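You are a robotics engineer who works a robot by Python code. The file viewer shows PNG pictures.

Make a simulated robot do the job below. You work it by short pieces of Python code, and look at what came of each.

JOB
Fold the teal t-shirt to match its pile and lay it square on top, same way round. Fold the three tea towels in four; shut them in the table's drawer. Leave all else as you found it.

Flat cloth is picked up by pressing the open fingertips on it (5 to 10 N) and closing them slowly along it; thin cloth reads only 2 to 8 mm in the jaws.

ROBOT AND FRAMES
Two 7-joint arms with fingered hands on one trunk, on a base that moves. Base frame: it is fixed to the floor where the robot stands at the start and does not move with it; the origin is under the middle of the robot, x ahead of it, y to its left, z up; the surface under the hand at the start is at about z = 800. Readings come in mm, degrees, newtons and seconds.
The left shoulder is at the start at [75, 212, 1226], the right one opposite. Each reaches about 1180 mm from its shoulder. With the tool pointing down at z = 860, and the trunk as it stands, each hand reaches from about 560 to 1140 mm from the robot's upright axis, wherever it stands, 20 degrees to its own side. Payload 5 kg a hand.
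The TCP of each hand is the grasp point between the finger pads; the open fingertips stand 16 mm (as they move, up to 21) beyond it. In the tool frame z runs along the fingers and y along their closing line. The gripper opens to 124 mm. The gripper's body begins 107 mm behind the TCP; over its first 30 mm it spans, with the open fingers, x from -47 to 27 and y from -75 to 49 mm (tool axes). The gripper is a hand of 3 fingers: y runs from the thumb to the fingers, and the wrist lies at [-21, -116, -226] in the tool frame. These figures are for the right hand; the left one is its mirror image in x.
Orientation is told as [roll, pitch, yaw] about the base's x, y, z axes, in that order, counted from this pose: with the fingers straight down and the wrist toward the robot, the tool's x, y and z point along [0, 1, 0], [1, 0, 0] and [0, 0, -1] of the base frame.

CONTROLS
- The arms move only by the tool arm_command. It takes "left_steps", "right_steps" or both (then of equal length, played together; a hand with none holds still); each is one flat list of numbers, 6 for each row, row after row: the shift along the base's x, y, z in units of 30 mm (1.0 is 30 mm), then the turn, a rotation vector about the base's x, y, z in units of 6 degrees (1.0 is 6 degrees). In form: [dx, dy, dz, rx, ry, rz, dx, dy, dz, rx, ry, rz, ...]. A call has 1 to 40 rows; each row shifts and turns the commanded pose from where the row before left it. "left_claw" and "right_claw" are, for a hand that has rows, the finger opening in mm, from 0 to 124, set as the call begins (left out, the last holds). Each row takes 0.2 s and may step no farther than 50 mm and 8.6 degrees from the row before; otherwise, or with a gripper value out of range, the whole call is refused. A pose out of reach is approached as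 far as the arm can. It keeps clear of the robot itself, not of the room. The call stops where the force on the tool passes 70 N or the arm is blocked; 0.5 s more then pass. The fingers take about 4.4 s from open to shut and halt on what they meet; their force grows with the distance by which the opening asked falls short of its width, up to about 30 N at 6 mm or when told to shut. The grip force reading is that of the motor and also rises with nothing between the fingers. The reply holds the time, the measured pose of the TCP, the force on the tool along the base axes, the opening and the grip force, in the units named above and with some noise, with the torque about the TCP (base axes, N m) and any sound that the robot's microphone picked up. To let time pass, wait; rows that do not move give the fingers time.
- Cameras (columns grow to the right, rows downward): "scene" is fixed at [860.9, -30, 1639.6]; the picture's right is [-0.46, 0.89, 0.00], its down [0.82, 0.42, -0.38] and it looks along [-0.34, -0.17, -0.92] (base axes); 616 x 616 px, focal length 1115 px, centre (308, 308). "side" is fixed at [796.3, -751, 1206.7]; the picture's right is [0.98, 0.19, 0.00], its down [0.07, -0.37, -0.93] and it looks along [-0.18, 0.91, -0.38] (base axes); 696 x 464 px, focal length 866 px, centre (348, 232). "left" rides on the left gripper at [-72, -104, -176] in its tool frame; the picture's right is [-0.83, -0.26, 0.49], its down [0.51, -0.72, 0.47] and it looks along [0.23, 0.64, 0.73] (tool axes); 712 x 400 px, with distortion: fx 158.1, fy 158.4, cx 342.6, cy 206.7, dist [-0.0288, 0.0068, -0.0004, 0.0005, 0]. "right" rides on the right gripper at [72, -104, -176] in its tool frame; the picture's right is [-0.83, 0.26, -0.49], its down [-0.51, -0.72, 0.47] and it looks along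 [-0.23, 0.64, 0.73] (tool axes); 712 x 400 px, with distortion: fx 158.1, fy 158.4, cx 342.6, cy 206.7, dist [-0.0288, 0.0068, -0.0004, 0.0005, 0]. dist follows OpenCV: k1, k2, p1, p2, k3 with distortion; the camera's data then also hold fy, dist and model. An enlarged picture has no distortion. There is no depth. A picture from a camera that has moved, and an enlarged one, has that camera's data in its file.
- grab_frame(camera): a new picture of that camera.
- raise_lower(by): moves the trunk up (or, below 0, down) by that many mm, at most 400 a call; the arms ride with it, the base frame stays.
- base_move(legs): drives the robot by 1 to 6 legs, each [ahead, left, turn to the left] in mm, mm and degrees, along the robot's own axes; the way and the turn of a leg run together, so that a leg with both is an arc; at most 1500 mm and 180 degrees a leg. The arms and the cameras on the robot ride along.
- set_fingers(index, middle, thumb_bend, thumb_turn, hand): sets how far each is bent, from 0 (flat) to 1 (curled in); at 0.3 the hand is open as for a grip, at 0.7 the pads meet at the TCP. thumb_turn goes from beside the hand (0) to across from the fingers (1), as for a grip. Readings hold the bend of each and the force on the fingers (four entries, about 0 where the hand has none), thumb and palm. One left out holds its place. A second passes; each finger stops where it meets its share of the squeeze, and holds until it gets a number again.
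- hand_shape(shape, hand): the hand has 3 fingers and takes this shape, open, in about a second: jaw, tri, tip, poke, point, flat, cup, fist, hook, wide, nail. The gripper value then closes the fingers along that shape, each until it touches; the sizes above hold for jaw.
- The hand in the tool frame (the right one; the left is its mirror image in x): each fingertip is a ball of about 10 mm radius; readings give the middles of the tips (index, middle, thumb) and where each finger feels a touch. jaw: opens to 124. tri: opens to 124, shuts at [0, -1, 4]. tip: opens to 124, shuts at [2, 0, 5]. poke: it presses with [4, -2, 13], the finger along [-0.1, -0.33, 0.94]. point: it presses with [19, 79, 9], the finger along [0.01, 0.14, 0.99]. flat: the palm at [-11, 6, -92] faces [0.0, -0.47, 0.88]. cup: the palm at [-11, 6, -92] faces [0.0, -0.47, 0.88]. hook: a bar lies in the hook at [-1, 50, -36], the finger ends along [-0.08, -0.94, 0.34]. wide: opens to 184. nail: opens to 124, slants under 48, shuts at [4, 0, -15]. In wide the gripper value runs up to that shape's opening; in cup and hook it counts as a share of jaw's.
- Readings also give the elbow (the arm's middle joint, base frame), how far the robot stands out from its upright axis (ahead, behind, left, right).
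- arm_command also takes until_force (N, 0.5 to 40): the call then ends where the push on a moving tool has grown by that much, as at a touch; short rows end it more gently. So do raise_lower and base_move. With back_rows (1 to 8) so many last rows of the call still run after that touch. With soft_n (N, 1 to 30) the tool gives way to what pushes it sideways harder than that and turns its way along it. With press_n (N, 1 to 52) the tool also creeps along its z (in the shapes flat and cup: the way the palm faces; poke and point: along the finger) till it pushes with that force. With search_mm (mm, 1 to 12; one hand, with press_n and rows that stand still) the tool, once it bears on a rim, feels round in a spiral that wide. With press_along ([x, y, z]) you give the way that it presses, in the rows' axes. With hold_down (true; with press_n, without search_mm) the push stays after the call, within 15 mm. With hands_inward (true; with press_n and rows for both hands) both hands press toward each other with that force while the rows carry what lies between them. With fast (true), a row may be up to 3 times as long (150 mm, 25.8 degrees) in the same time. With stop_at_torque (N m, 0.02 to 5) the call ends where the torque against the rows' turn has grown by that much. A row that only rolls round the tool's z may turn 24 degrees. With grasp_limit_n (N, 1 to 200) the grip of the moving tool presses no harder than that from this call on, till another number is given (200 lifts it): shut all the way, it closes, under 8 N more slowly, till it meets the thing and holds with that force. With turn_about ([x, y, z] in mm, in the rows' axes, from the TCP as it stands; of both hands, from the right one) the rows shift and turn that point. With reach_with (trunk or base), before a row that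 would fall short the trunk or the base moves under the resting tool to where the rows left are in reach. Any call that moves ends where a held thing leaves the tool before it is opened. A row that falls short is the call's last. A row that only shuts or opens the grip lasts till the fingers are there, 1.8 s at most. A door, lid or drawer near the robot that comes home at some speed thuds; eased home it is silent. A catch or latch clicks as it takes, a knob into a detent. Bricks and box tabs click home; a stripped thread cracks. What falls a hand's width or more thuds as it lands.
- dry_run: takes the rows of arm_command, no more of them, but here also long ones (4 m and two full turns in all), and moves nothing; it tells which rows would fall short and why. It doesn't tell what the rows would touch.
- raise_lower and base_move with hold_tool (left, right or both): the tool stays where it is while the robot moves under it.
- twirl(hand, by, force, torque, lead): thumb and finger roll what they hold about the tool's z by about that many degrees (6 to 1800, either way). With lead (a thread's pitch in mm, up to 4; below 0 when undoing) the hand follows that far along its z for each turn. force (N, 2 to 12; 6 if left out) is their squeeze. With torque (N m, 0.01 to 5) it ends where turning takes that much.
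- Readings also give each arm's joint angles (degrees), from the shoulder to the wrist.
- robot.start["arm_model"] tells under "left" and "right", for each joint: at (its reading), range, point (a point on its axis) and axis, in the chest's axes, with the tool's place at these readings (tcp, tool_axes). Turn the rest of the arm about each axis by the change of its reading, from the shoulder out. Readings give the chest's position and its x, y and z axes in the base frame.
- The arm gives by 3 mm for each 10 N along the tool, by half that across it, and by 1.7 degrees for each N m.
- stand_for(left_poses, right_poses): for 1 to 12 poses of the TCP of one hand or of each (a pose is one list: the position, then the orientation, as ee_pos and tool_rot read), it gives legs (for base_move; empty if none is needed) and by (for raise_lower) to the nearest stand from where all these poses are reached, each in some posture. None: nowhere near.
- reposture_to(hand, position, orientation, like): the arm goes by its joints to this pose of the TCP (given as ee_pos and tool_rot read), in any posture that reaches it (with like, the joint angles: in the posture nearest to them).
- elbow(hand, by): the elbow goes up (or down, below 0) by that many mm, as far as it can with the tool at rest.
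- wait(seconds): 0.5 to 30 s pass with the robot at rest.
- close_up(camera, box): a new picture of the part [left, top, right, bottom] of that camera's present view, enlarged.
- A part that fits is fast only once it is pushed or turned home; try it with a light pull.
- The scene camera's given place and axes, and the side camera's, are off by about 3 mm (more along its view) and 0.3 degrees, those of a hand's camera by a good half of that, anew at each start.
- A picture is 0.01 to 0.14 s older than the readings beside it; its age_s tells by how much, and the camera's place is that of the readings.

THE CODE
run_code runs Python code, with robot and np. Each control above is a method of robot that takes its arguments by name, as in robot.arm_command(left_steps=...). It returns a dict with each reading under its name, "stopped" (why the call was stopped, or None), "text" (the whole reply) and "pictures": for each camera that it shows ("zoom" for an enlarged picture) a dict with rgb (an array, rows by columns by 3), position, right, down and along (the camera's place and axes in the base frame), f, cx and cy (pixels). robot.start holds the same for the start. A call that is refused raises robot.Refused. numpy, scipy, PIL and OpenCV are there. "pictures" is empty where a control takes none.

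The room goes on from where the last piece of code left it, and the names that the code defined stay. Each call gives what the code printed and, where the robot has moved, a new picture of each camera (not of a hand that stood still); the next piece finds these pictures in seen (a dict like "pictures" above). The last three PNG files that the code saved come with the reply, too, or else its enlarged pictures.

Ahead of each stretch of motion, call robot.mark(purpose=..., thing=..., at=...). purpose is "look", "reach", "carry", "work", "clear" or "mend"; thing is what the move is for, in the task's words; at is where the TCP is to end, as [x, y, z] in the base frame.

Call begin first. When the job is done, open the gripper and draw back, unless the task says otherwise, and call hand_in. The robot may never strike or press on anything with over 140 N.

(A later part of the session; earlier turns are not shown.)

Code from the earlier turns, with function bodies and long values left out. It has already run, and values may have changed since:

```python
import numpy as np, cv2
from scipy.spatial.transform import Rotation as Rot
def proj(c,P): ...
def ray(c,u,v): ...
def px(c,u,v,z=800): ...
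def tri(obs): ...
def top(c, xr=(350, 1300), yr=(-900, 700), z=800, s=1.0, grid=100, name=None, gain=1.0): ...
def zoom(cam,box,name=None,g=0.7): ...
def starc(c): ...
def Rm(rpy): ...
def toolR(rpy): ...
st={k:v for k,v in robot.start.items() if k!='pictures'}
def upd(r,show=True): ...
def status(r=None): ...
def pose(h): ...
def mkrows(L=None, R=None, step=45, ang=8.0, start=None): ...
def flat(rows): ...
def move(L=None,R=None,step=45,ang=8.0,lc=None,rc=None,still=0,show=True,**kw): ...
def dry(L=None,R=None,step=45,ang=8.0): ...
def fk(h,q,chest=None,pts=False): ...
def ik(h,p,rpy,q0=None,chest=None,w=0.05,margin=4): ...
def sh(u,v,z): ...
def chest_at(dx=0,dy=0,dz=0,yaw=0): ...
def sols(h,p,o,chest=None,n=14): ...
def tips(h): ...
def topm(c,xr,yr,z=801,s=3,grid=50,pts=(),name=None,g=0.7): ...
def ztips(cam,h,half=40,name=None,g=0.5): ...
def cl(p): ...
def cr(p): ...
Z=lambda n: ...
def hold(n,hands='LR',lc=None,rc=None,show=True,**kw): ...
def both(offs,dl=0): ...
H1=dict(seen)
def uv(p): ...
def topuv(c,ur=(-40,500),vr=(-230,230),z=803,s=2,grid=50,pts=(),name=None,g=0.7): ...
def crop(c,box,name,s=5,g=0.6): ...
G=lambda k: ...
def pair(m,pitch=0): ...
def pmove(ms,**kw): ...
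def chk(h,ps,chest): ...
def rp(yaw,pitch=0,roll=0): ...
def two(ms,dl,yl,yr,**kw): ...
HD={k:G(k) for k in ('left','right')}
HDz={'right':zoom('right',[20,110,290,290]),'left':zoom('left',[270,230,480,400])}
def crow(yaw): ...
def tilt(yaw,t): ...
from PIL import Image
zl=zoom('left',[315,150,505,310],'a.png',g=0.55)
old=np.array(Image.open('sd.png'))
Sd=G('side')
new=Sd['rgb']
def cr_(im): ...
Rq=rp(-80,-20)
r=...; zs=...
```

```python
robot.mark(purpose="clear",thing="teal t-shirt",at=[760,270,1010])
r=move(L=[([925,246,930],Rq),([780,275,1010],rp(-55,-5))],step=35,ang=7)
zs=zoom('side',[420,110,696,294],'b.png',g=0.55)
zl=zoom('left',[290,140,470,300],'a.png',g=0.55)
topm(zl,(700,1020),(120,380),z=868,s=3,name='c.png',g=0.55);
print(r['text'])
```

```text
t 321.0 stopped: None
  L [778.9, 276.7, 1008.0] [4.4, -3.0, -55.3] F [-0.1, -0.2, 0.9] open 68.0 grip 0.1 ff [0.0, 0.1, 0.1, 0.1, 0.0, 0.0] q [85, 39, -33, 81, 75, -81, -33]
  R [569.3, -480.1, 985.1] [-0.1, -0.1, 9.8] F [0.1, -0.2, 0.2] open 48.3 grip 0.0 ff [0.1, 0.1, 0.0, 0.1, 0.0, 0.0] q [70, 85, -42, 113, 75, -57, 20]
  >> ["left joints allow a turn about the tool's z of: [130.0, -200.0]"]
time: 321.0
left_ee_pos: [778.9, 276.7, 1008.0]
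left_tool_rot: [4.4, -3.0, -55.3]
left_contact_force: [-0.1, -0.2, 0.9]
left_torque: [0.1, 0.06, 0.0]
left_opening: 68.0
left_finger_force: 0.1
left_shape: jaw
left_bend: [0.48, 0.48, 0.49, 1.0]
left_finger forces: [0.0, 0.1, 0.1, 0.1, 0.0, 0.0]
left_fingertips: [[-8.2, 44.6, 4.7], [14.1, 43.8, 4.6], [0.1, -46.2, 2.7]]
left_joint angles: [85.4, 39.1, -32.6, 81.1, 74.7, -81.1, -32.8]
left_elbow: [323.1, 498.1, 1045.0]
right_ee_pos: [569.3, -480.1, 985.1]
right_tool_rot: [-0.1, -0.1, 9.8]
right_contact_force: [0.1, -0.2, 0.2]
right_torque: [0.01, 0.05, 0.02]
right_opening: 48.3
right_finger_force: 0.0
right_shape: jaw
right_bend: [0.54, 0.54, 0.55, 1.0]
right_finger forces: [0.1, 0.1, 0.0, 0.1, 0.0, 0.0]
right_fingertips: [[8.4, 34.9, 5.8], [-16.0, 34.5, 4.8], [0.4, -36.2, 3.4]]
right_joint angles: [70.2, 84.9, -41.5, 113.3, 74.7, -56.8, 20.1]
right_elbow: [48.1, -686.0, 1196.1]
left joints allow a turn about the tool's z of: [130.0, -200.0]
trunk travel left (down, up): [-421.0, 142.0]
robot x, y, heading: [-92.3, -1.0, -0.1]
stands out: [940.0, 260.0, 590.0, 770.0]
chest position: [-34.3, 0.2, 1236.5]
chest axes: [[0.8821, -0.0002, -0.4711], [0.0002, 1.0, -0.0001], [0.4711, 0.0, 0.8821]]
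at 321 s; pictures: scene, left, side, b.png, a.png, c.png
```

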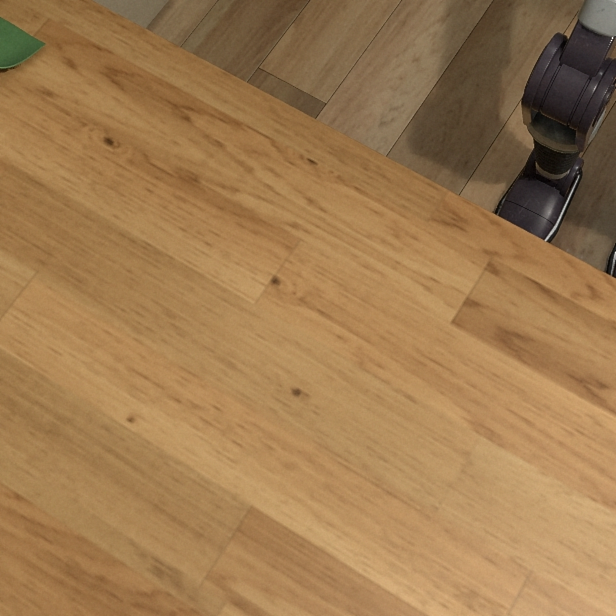

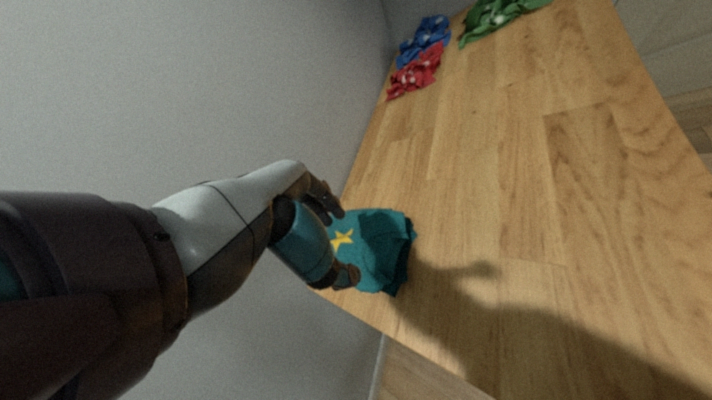

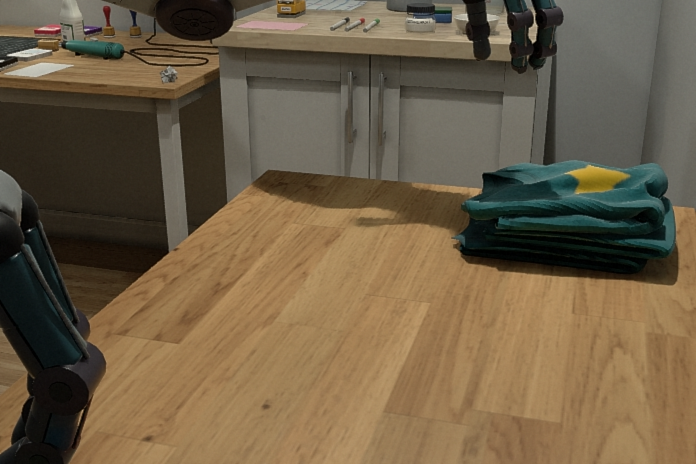

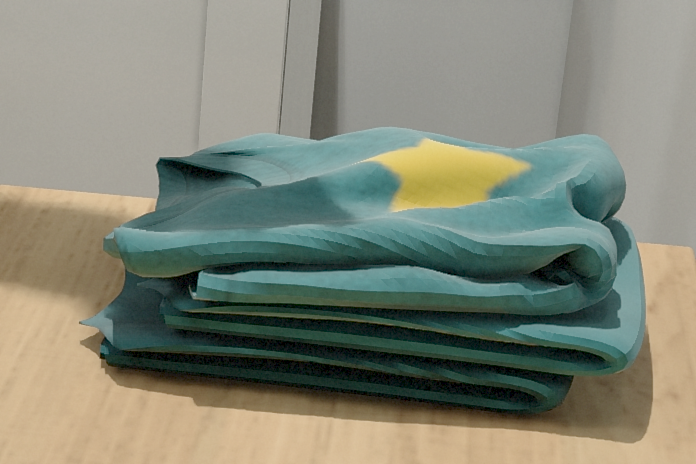

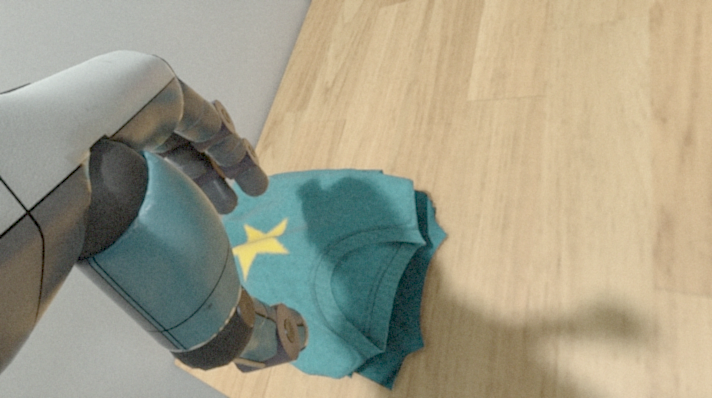

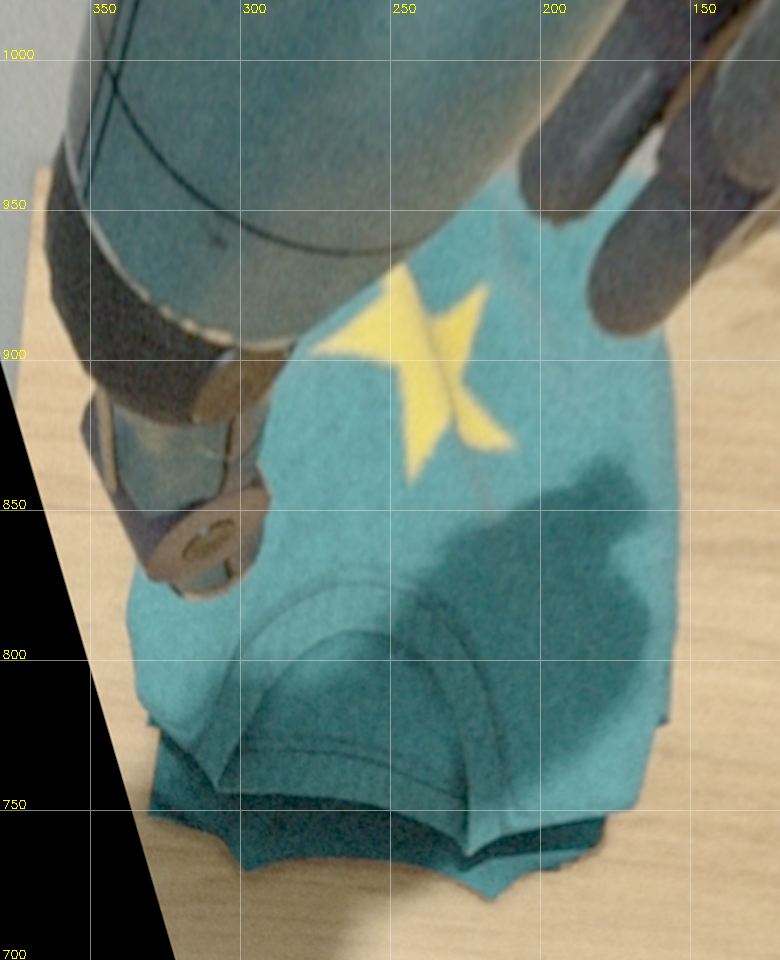

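```python
print(type(HD), HD.keys() if isinstance(HD,dict) else len(HD), type(HDz), type(H1), H1.keys() if isinstance(H1,dict) else '')
def g_(im,g=0.55): return np.clip(255*(im/255.)**g,0,255).astype(np.uint8)
ims=[]
for D in (HD,HDz):
    if 'rgb' in D: ims.append(g_(D['rgb']))
    else:
        for k in D: ims.append(g_(D[k]['rgb'])); print(k,D[k]['position'])
print([i.shape for i in ims])
ims=[cv2.resize(i,(712,400)) for i in ims]
Image.fromarray(np.vstack([np.hstack(ims[:2]),np.hstack(ims[2:4])]) if len(ims)>=4 else np.hstack(ims)).save('a.png')
zr=zoom('right',[260,150,480,400],'b.png',g=0.6)
zl=zoom('left',[370,0,570,112],'c.png',g=0.6)
```

```text
<class 'dict'> dict_keys(['left', 'right']) <class 'dict'> <class 'dict'> dict_keys(['scene', 'right', 'left', 'side'])
left [ 356.1  -14.8 1003.5]
right [ 349.9  -88.9 1009.3]
right [ 349.9  -88.9 1009.3]
left [ 356.1  -14.8 1003.5]
[(400, 712, 3), (400, 712, 3), (398, 712, 3), (398, 712, 3)]
at 321 s; pictures: a.png, b.png, c.png
```

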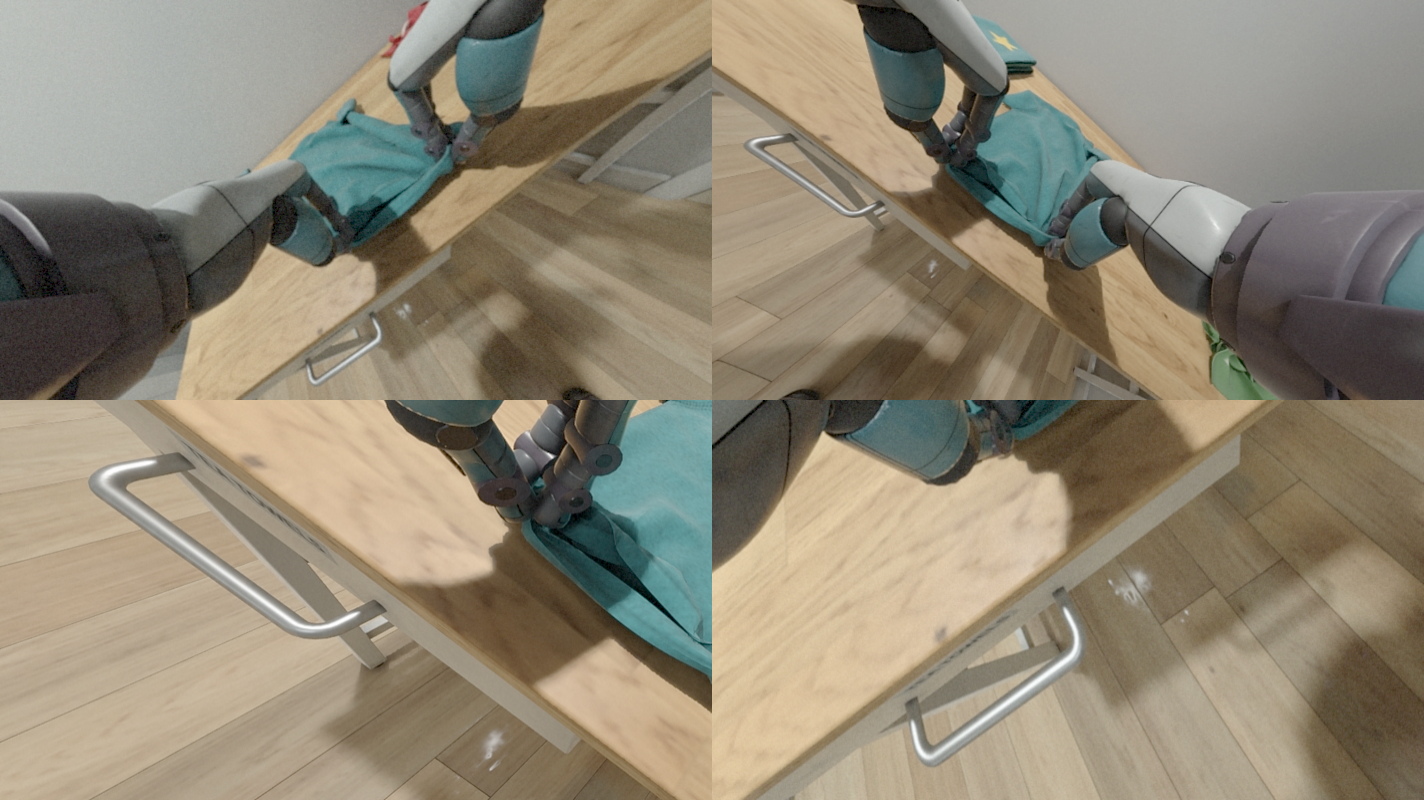

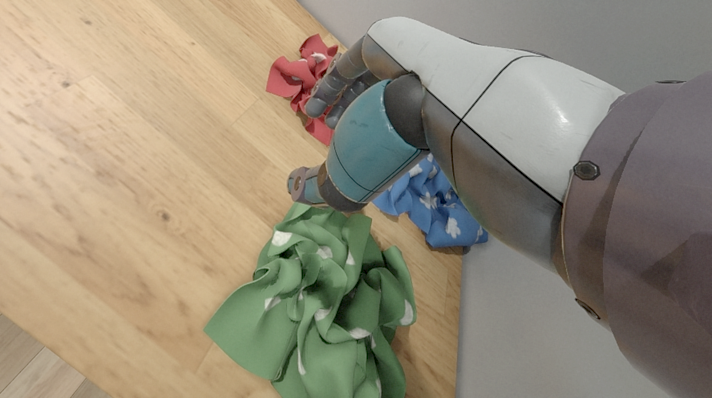

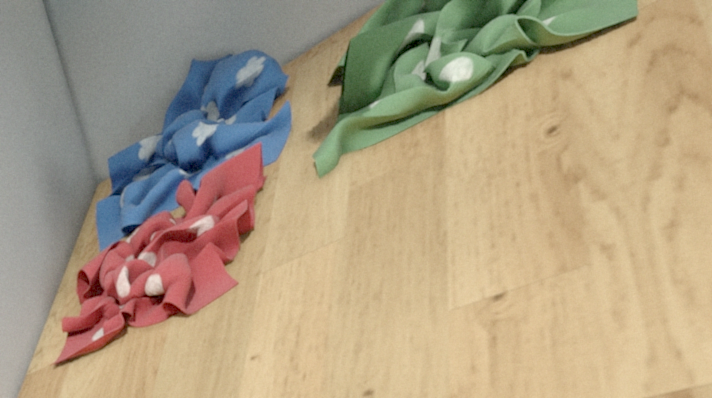

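```python
S=G('scene')
for uv in [(540,210),(570,85),(612,260),(525,225)]:
    print(uv,[px(S,*uv,z).tolist() for z in (100,300,500,700)])
Rc=G('right')
topm(Rc,(330,1000),(-950,-330),z=810,s=1.6,name='a.png',g=0.6);
Lc=G('left')
topm(zl,(330,1000),(-950,-330),z=810,s=1.6,name='b.png',g=0.6);
```

```text
(540, 210) [[-12.6, -74.2, 100.0], [100.9, -68.5, 300.0], [214.3, -62.7, 500.0], [327.8, -57.0, 700.0]]
(570, 85) [[-246.0, -118.9, 100.0], [-102.2, -107.3, 300.0], [41.6, -95.8, 500.0], [185.4, -84.2, 700.0]]
(612, 260) [[16.4, 56.0, 100.0], [126.1, 44.8, 300.0], [235.8, 33.7, 500.0], [345.5, 22.5, 700.0]]
(525, 225) [[21.9, -84.8, 100.0], [130.9, -77.7, 300.0], [239.9, -70.6, 500.0], [348.9, -63.4, 700.0]]
at 321 s; pictures: a.png, b.png
```

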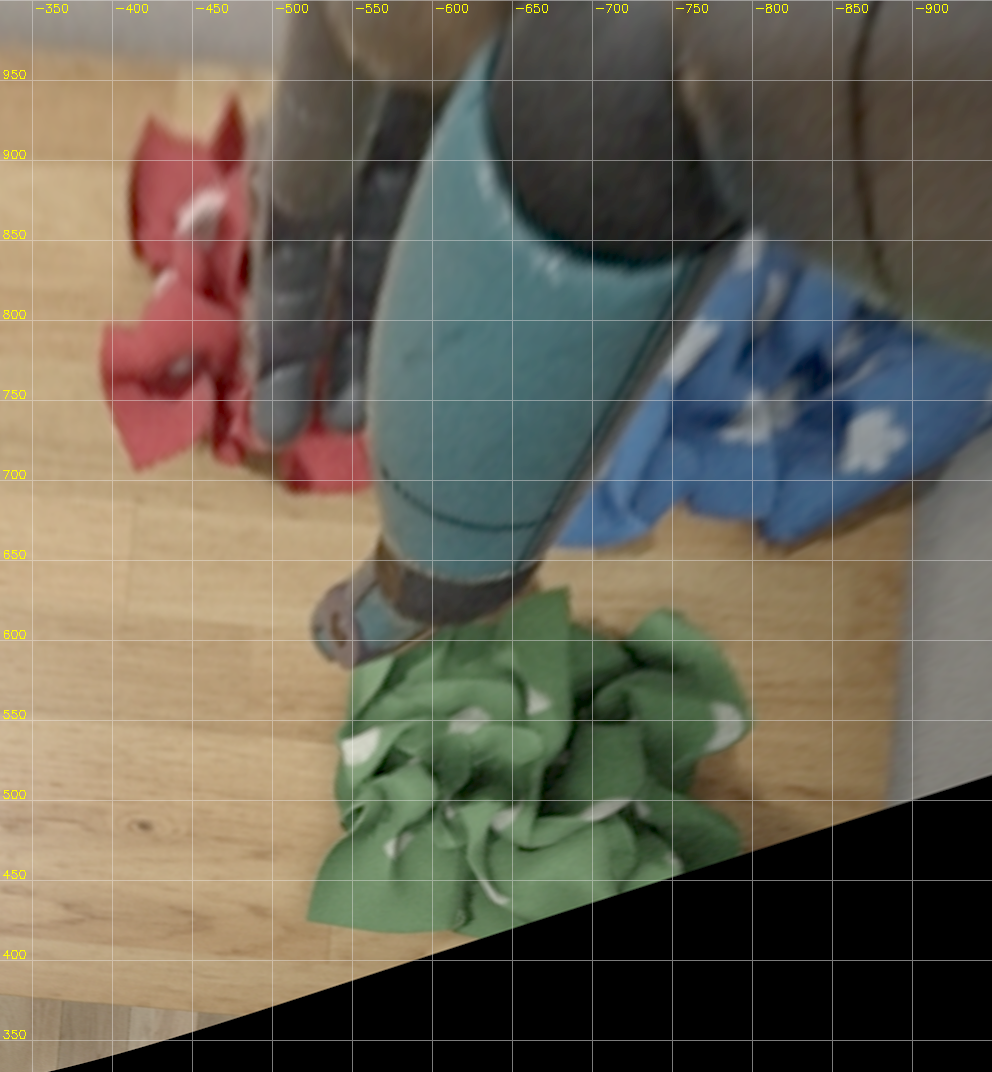

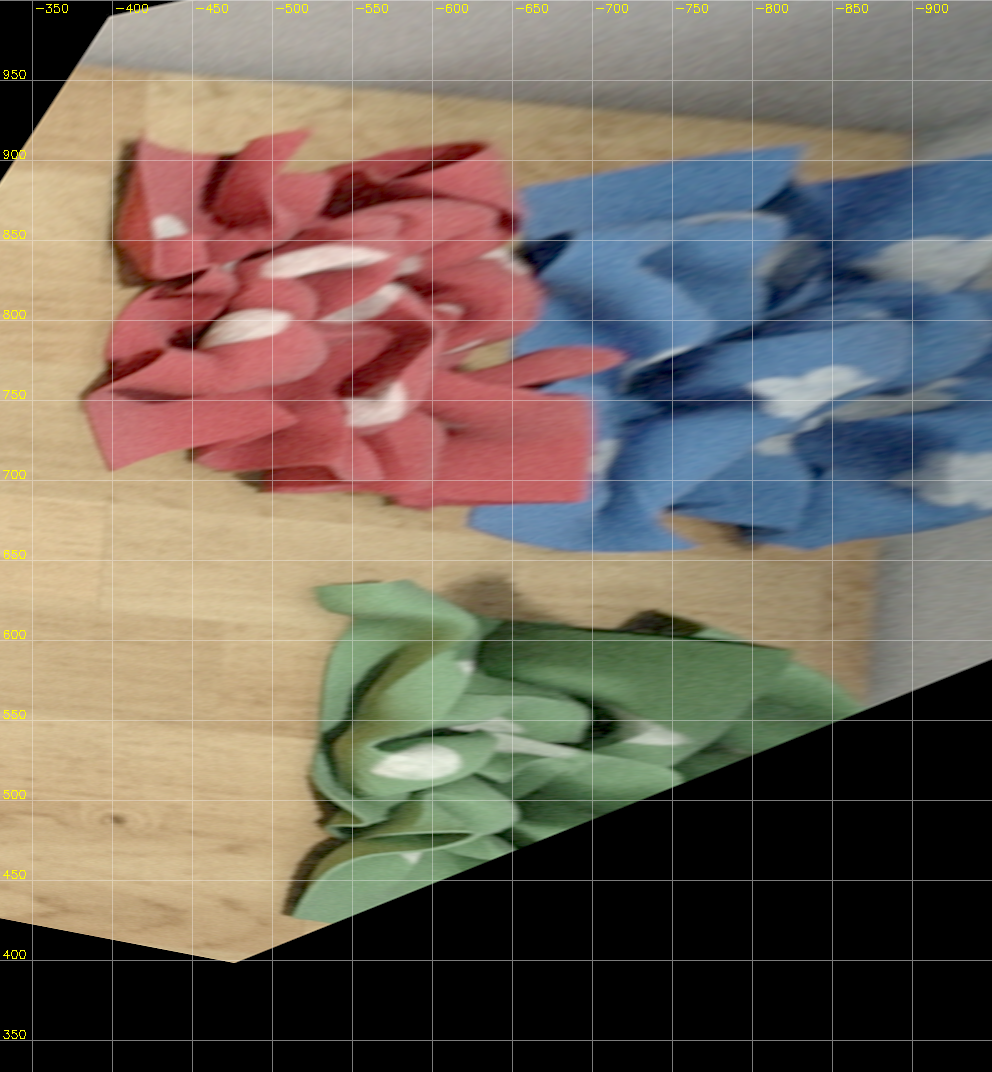

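```python
Image.fromarray(g_(cv2.resize(Lc['rgb'],None,fx=1.5,fy=1.5))).save('a.png')
for uv in [(655,112),(712,93),(680,103)]: print(uv,px(Lc,*uv,0))
topm(Lc,(-400,1100),(-1500,200),z=0,s=0.55,grid=100,name='b.png',g=0.5);
topm(H1['left'],(-400,1100),(-1500,200),z=0,s=0.55,grid=100,name='c.png',g=0.5);
```

```text
(655, 112) [ -87.8 -781.9    0. ]
(712, 93) [-189.9 -815.     0. ]
(680, 103) [-137.9 -801.7    0. ]
at 321 s; pictures: a.png, b.png, c.png
```

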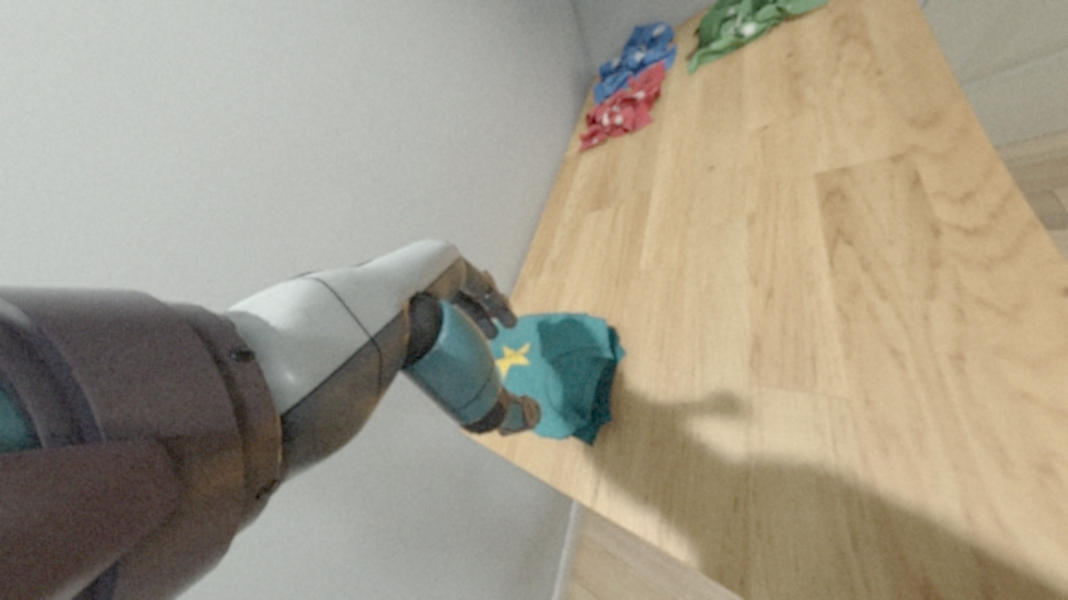

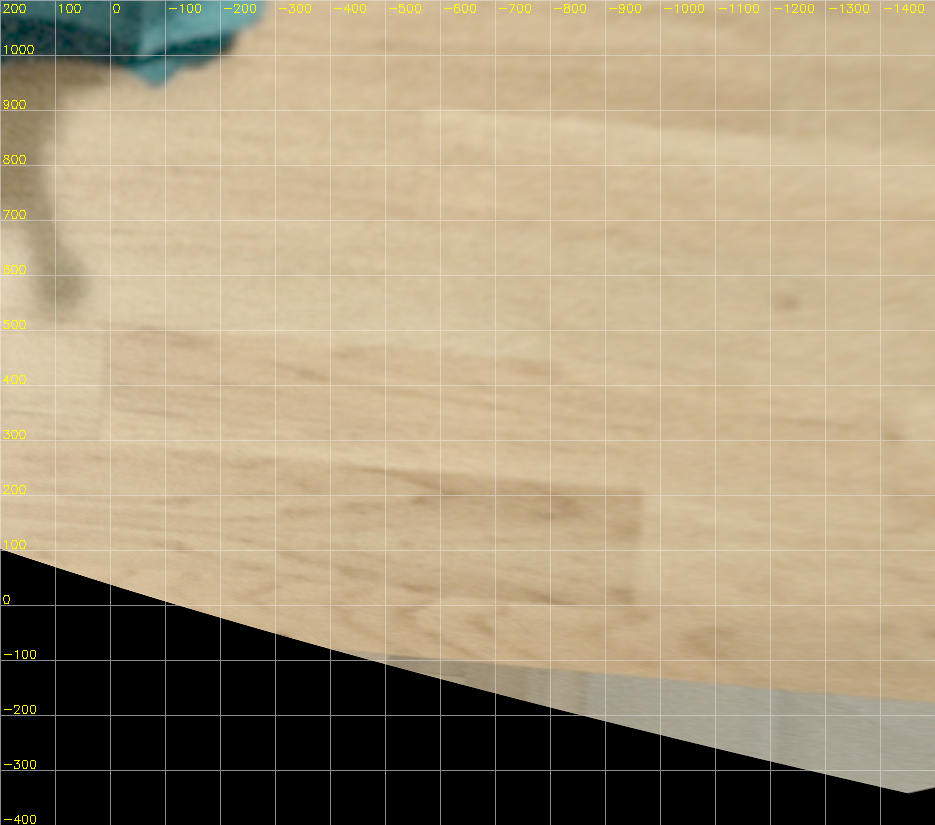

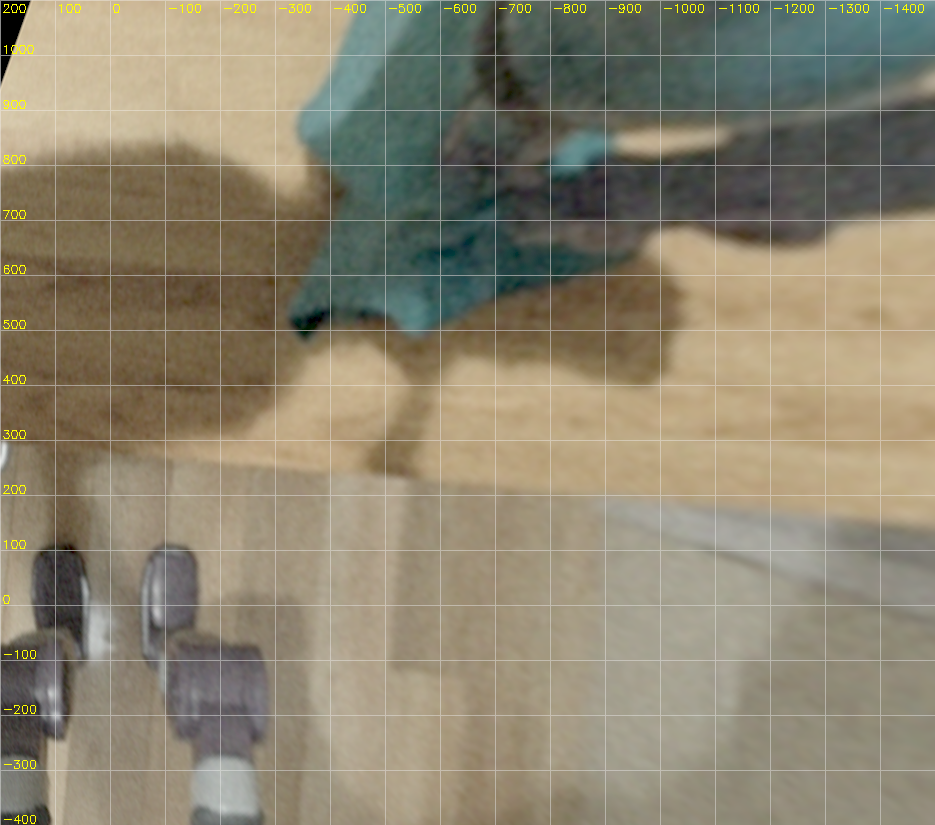

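```python
zr=zoom('right',[270,270,420,400],'a.png',g=0.6)
zl=zoom('left',[450,0,560,62],'b.png',g=0.6)
zl3=zoom('left',[380,5,470,105],'c.png',g=0.6)
```

```text
at 321 s; pictures: a.png, b.png, c.png
```

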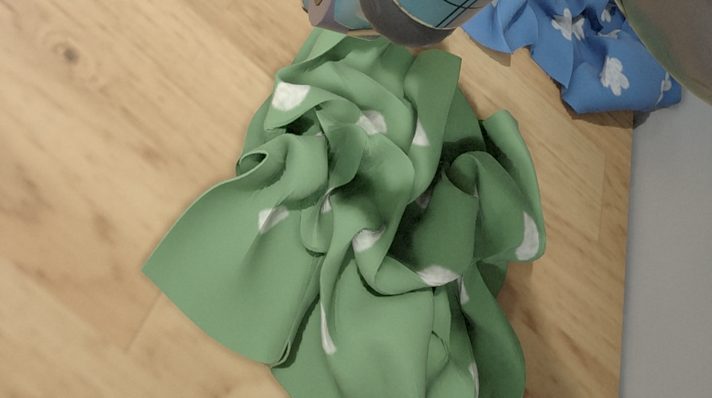

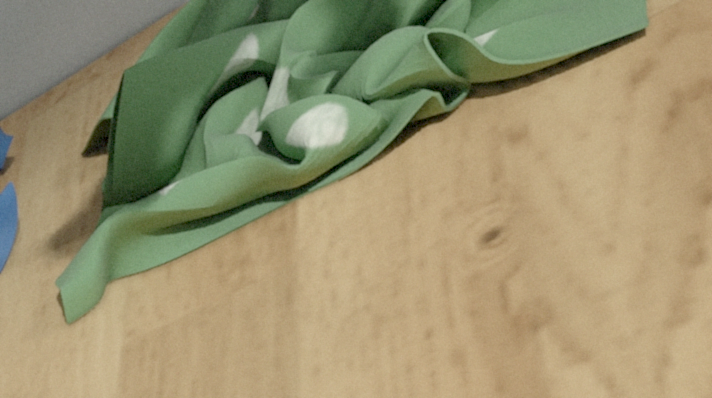

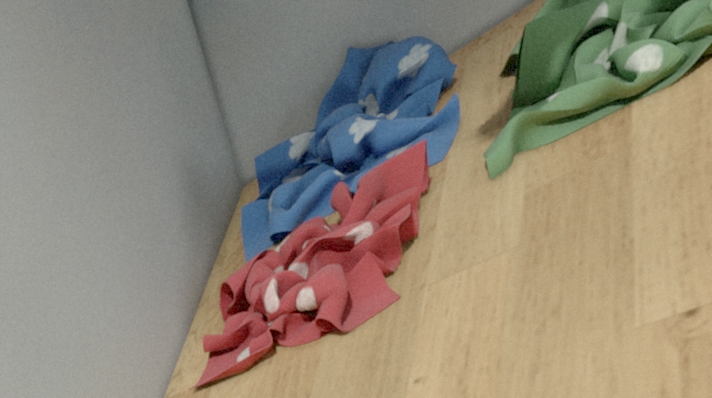

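```python
def vb(W,base):
    # express waypoints for a candidate base (x,y,heading) as the same robot-relative poses at the present base
    b=np.array(st['robot x, y, heading'],float); out=[]
    Rz=Rm([0,0,b[2]-base[2]])
    for w in W:
        if w is None: out.append(None); continue
        p,o=w; o=o if isinstance(o,Rot) else Rm(o)
        q=Rz.apply(np.array(p,float)-[base[0],base[1],0])+[b[0],b[1],0]
        out.append((q,Rz*o))
    return out
def dryb(L=None,R=None,base=None,step=150,ang=25):
    if base is not None:
        L=vb(L,base) if L else None; R=vb(R,base) if R else None
    rows=mkrows(L,R,step,ang); n=len(next(iter(rows.values())))
    if n>40: rows=mkrows(L,R,4000,170); n=len(next(iter(rows.values())))
    r=robot.dry_run(**{h+'_steps':flat(rows[h]) for h in rows})
    print(n,[l for l in r['text'].split('\n') if 'fingertips' not in l]); return r
for base in [(-130,-20,-5),(-200,-20,-5),(-260,-20,-5)]:
    print('==',base)
    print('drawer'); dryb(L=[([520,200,900],tilt(-25,-30)),([340,160,770],tilt(-25,-40)),([389,149,722],tilt(-25,-40)),([110,171,722],tilt(-25,-40))],base=base,step=4000,ang=170)
    print('green'); dryb(L=[([500,-100,950],[0,0,-70]),([440,-535,815],[0,0,-80]),([400,-200,1100],[0,0,-80]),([400,100,830],[0,0,-80]),([380,-140,1000],[0,0,-80]),([365,-370,820],[0,0,-80])],
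       R=[([600,-500,950],[0,0,40]),([620,-540,821],[0,0,50]),([780,-230,1100],[0,0,50]),([780,70,830],[0,0,60]),([760,-170,1000],[0,0,55]),([745,-400,825],[0,0,50])],base=base,step=4000,ang=170)
    print('overhang'); dryb(L=[([450,-100,900],tilt(-20,-30)),([372,-170,803],tilt(-20,-50)),([570,-185,980],tilt(-20,-25)),([770,-200,825],tilt(-20,5))],
       R=[([450,-380,900],tilt(15,-30)),([357,-360,803],tilt(15,-50)),([555,-375,980],tilt(15,-25)),([755,-390,825],tilt(15,5))],base=base,step=4000,ang=170)
```

```text
== (-130, -20, -5)
drawer
4 ['every row is in reach']
green
6 ['every row is in reach']
overhang
4 ['every row is in reach']
== (-200, -20, -5)
drawer
4 ['every row is in reach']
green
6 ['every row is in reach']
overhang
4 ['every row is in reach']
== (-260, -20, -5)
drawer
4 ['every row is in reach']
green
6 ['right hand would fall short: row 3, 4, 5, 6 (row 3: the arm is stretched; short by 32.0 mm and 0.0 degrees; the last pose is in reach with the trunk moved by -100.0 mm; with reach_with the robot looks for a place from which the rows are in reach)']
overhang
4 ['left hand would fall short: row 4 (row 4: the arm is stretched; short by 8.0 mm and 1.0 degrees; the last pose is in reach with the trunk moved by -50.0 mm; with reach_with the robot looks for a place from which the rows are in reach)']
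at 321 s; pictures: scene, side
```

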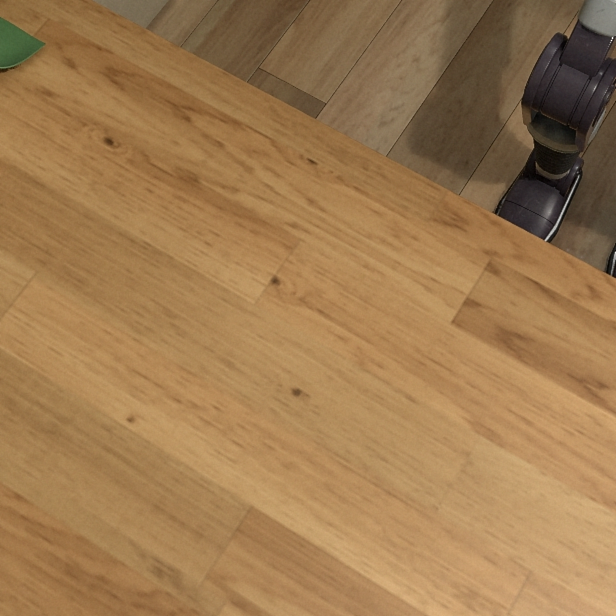

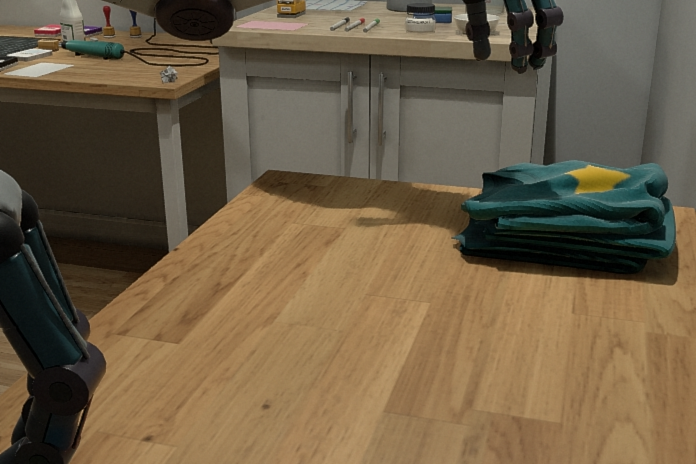

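```python
base=None
print('drawer'); dryb(L=[([520,200,900],tilt(-25,-30)),([340,160,770],tilt(-25,-40)),([389,149,722],tilt(-25,-40)),([110,171,722],tilt(-25,-40))],step=45,ang=8)
print('green'); dryb(L=[([500,-100,950],[0,0,-70]),([440,-535,815],[0,0,-80]),([400,-200,1100],[0,0,-80]),([400,100,830],[0,0,-80]),([380,-140,1000],[0,0,-80]),([365,-370,820],[0,0,-80])],
       R=[([600,-500,950],[0,0,40]),([620,-540,821],[0,0,50]),([780,-230,1100],[0,0,50]),([780,70,830],[0,0,60]),([760,-170,1000],[0,0,55]),([745,-400,825],[0,0,50])],step=90,ang=20)
print('overhang'); dryb(L=[([450,-100,900],tilt(-20,-30)),([372,-170,803],tilt(-20,-50)),([570,-185,980],tilt(-20,-25)),([770,-200,825],tilt(-20,5))],
       R=[([450,-380,900],tilt(15,-30)),([357,-360,803],tilt(15,-50)),([555,-375,980],tilt(15,-25)),([755,-390,825],tilt(15,5))],step=60,ang=12)
chk('left',[([520,200,900],tilt(-25,-30)),([340,160,770],tilt(-25,-40)),([389,149,722],tilt(-25,-40)),([250,160,722],tilt(-25,-40)),([110,171,722],tilt(-25,-40))],chest_at())
zR,zL=HDz['right'],HDz['left']
print('bar L end',tri([(zR,108,82),(zL,932-712,757-400)]),'bar R end',tri([(zR,305,228),(zL,1075-712,655-400)]))
print('foot L',tri([(zR,188,62),(zL,912-712,702-400)]),'foot R',tri([(zR,380,208),(zL,1059-712,594-400)]))
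print('front R bottom',tri([(zR,570,352),(zL,1239-712,464-400)]))
```

```text
drawer
22 ['every row is in reach']
green
30 ['every row is in reach']
overhang
22 ['every row is in reach']
  left [520, 200, 900] [24, 18, 7, 136, 39, -65, -12] err 0.1 elbow [-14.0, 363.0, 772.0]
  left [340, 160, 770] [-15, 23, 0, 138, 41, -18, -25] err 0.1 elbow [-288.0, 402.0, 880.0]
  left [389, 149, 722] [-6, 23, -5, 130, 41, -16, -27] err 0.0 elbow [-238.0, 393.0, 842.0]
  left [250, 160, 722] [-27, 30, -5, 135, 40, 1, -27] err 0.0 elbow [-335.0, 452.0, 961.0]
  left [110, 171, 722] [-46, 37, -8, 135, 34, 22, -27] err 0.0 elbow [-376.0, 499.0, 1089.0]
bar L end (array([389.4, 190. , 748.6]), [2.6, 2.6]) bar R end (array([381.3,  90.5, 722.8]), [2.1, 2.1])
foot L (array([421.6, 205.8, 733.8]), [2.4, 2.4]) foot R (array([412.2,  80.3, 718.6]), [2.0, 2.0])
front R bottom (array([402.8, -75.7, 682.5]), [2.1, 2.1])
at 321 s; pictures: scene, side
```

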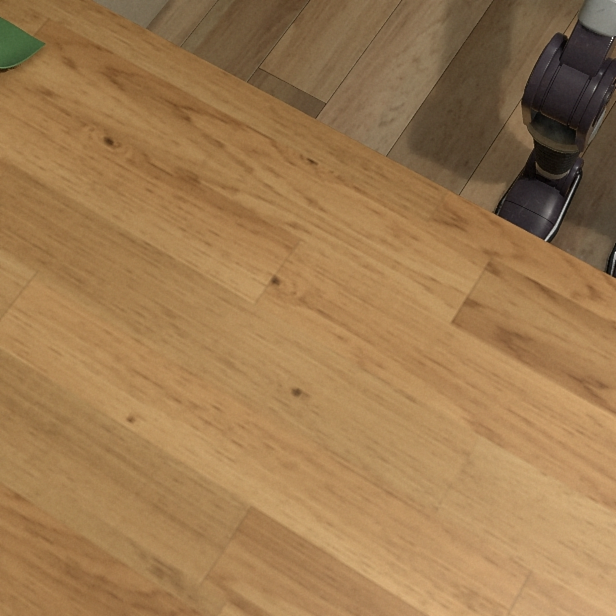

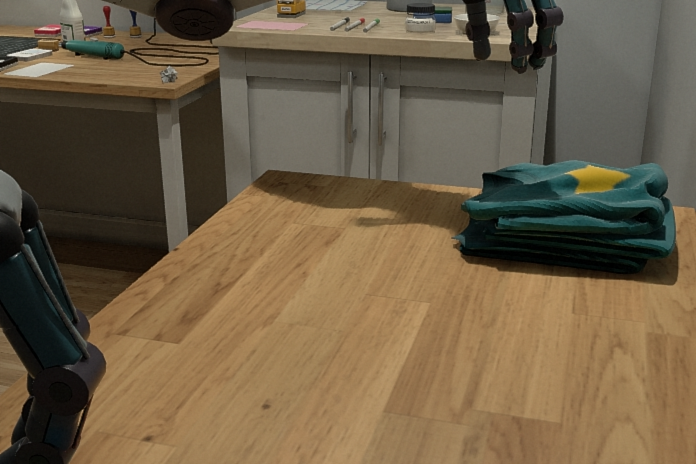

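```python
Rq=tilt(-20,-50)
W=[([540,240,950],tilt(-30,-25)),([340,200,850],tilt(-20,-45)),([335,165,760],Rq),([386,145,725],Rq),([110,167,725],Rq)]
r=dryb(L=W,step=45,ang=8)
if 'every row' in r['text']:
    robot.mark(purpose="reach",thing="table's drawer handle",at=[384,145,725])
    r=move(L=W[:2],lc=30)
    D1=G('left'); D1z=zoom('left',[300,170,500,400],'a.png',g=0.6)
    print(st['left_elbow'])
```

```text
24 ['left hand would fall short: row 10, 11, 12 (row 10: joint 4 at its end (1 is at the shoulder); short by 29.0 mm and 3.0 degrees; another posture of the arm reaches the last pose; with reach_with the robot looks for a place from which the rows are in reach)']
at 321 s; pictures: scene, side
```

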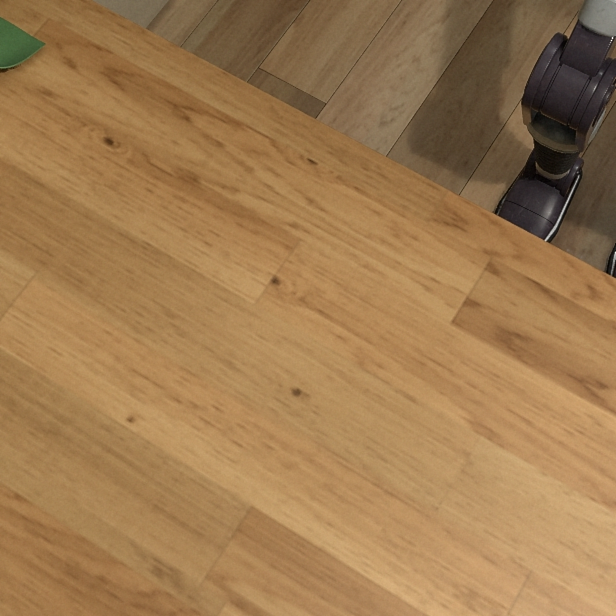

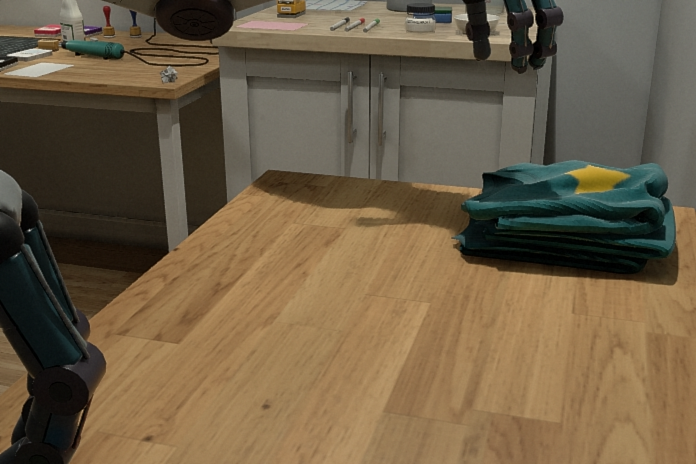

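```python
W=[([560,230,920],tilt(-40,-28)),([420,190,858],tilt(-38,-46)),([345,170,795],tilt(-30,-50)),([345,158,750],Rq),([386,145,725],Rq),([110,167,725],Rq)]
r=dryb(L=W,step=45,ang=8)
if 'every row' in r['text']:
    robot.mark(purpose="reach",thing="table's drawer handle",at=[384,145,725])
    r=move(L=W[:3],lc=30)
    D1=G('left'); D1z=zoom('left',[260,170,460,350],'a.png',g=0.6)
    print(st['left_elbow'])
```

```text
24 ['every row is in reach']
t 324.0 stopped: None
  L [345.6, 168.6, 794.4] [0.0, -50.2, -30.0] F [0.1, -1.0, 1.1] open 31.1 grip 0.0 ff [0.0, 0.1, 0.1, 0.1, 0.1, 0.0] q [-15, 40, -5, 135, 32, 4, -8]
  R [569.5, -480.5, 985.0] [-0.1, -0.2, 9.8] F [0.2, -0.3, 0.6] open 48.3 grip 0.1 ff [0.0, 0.0, 0.0, 0.0, 0.1, 0.0] q [70, 85, -42, 113, 75, -57, 20]
  >> ["left joints allow a turn about the tool's z of: [70.0, -40.0]"]
[-239.0, 518.9, 933.9]
at 324 s; pictures: scene, left, side, a.png
```

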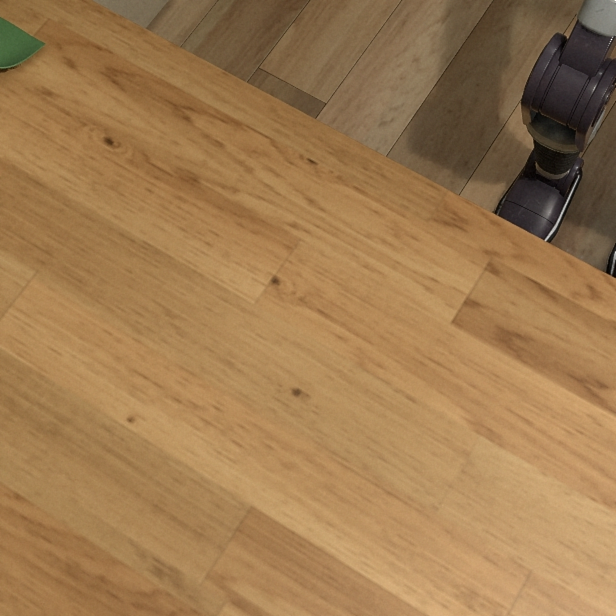

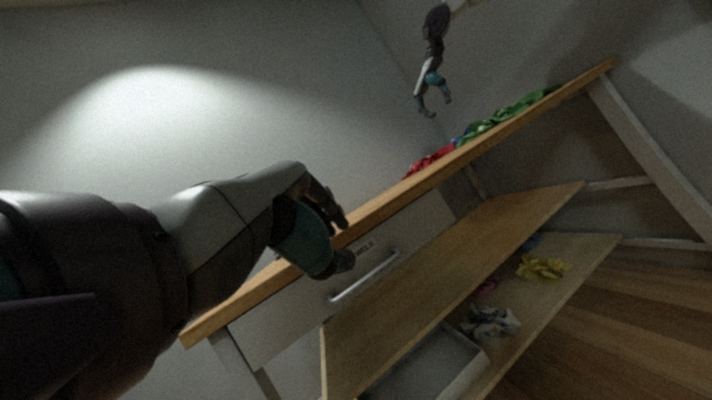

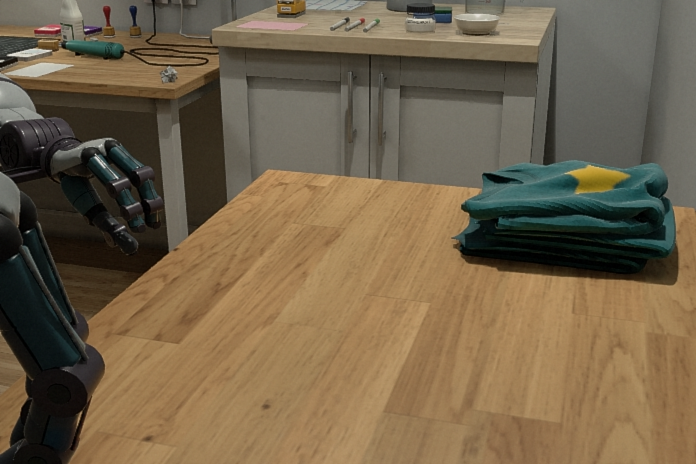

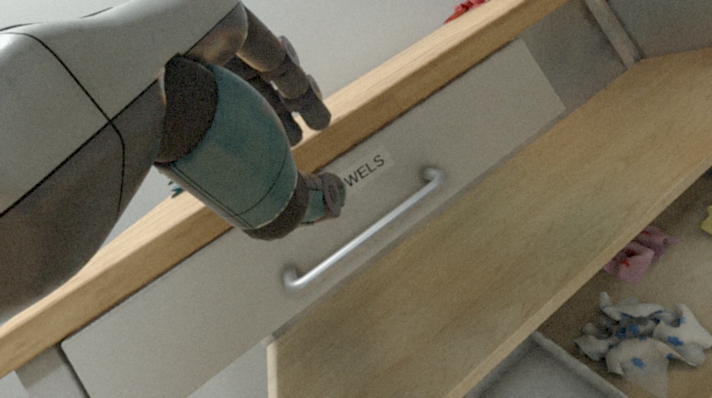

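```python
print('bar L end',tri([(zR,108,82),(zL,932-712,757-400),(D1z,294,284)]),tri([(zL,932-712,757-400),(D1z,294,284)]))
print('bar R end',tri([(zR,305,228),(zL,1075-712,655-400),(D1z,436,181)]),tri([(zL,1075-712,655-400),(D1z,436,181)]))
print('foot L',tri([(zL,912-712,702-400),(D1z,289,272)]),'foot R',tri([(zL,1059-712,594-400),(D1z,429,174)]))
print('front R bottom',tri([(zL,1239-712,464-400),(D1z,565,111)]))
def onplane(c,u,v,x0):
    # plane of the drawer front: x = x0 + 0.0787*y
    d=ray(c,u,v); p=np.array(c['position']); n=np.array([1,-0.0787,0]); return np.round(p+d*(x0-n@p)/(n@d),1)
print([onplane(D1z,*uv,408) for uv in [(523,39),(565,111),(62,346),(365,232),(330,128)]])
z=zoom('left',[440,210,600,360],'b.png',g=0.45)
```

```text
bar L end (array([394.2, 221.1, 716.8]), [3.2, 5.1, 2.5]) (array([391.7, 220.4, 716.8]), [3.5, 3.5])
bar R end (array([382. ,  93.2, 718.1]), [1.9, 2.4, 0.8]) (array([380.3,  93.5, 718.5]), [1.3, 1.3])
foot L (array([423.9, 222.7, 714.9]), [1.1, 1.1]) foot R (array([411.3,  82.4, 713.9]), [0.3, 0.3])
front R bottom (array([401.9, -73.5, 684.6]), [2.0, 2.0])
[array([402.2, -73.8, 765.7]), array([402.4, -71.1, 685. ]), array([437.8, 378.6, 765.9]), array([420.3, 155.7, 705. ]), array([418.7, 135.8, 793.8])]
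at 324 s; pictures: b.png
```

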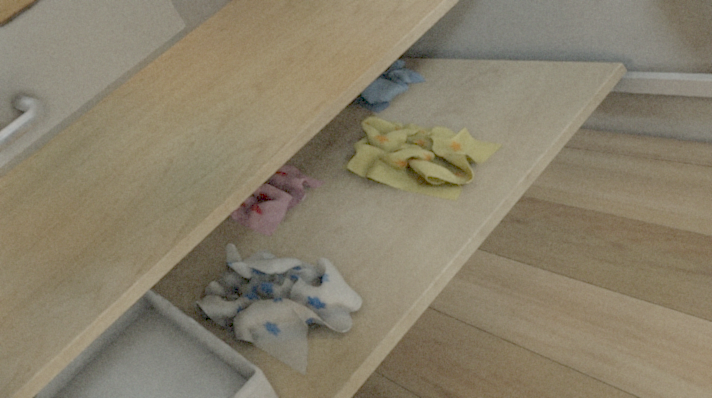

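```python
r=move(L=[([352,164,746],Rq),([372,157,728],Rq)],step=25,show=False)
r=move(L=[([384,153,718],Rq)],step=8,until_force=6)
z=zoom('left',[290,180,420,310],'a.png',g=0.5)
```

```text
>> ["left joints allow a turn about the tool's z of: [80.0, -30.0]"]
t 327.2 stopped: None
  L [382.9, 153.1, 719.1] [-0.1, -50.3, -20.0] F [-2.7, -0.5, 2.0] open 30.8 grip 0.0 ff [0.2, 2.8, 0.0, 0.1, 0.1, 0.1] q [-9, 25, -9, 125, 27, 4, -13]
  R [569.8, -480.1, 984.9] [-0.1, -0.1, 9.9] F [0.2, 0.0, 0.5] open 48.3 grip 0.1 ff [0.0, 0.0, 0.0, 0.1, 0.0, 0.1] q [70, 85, -42, 113, 75, -57, 20]
  >> ["left joints allow a turn about the tool's z of: [80.0, -30.0]"]
at 327 s; pictures: scene, left, side, a.png
```

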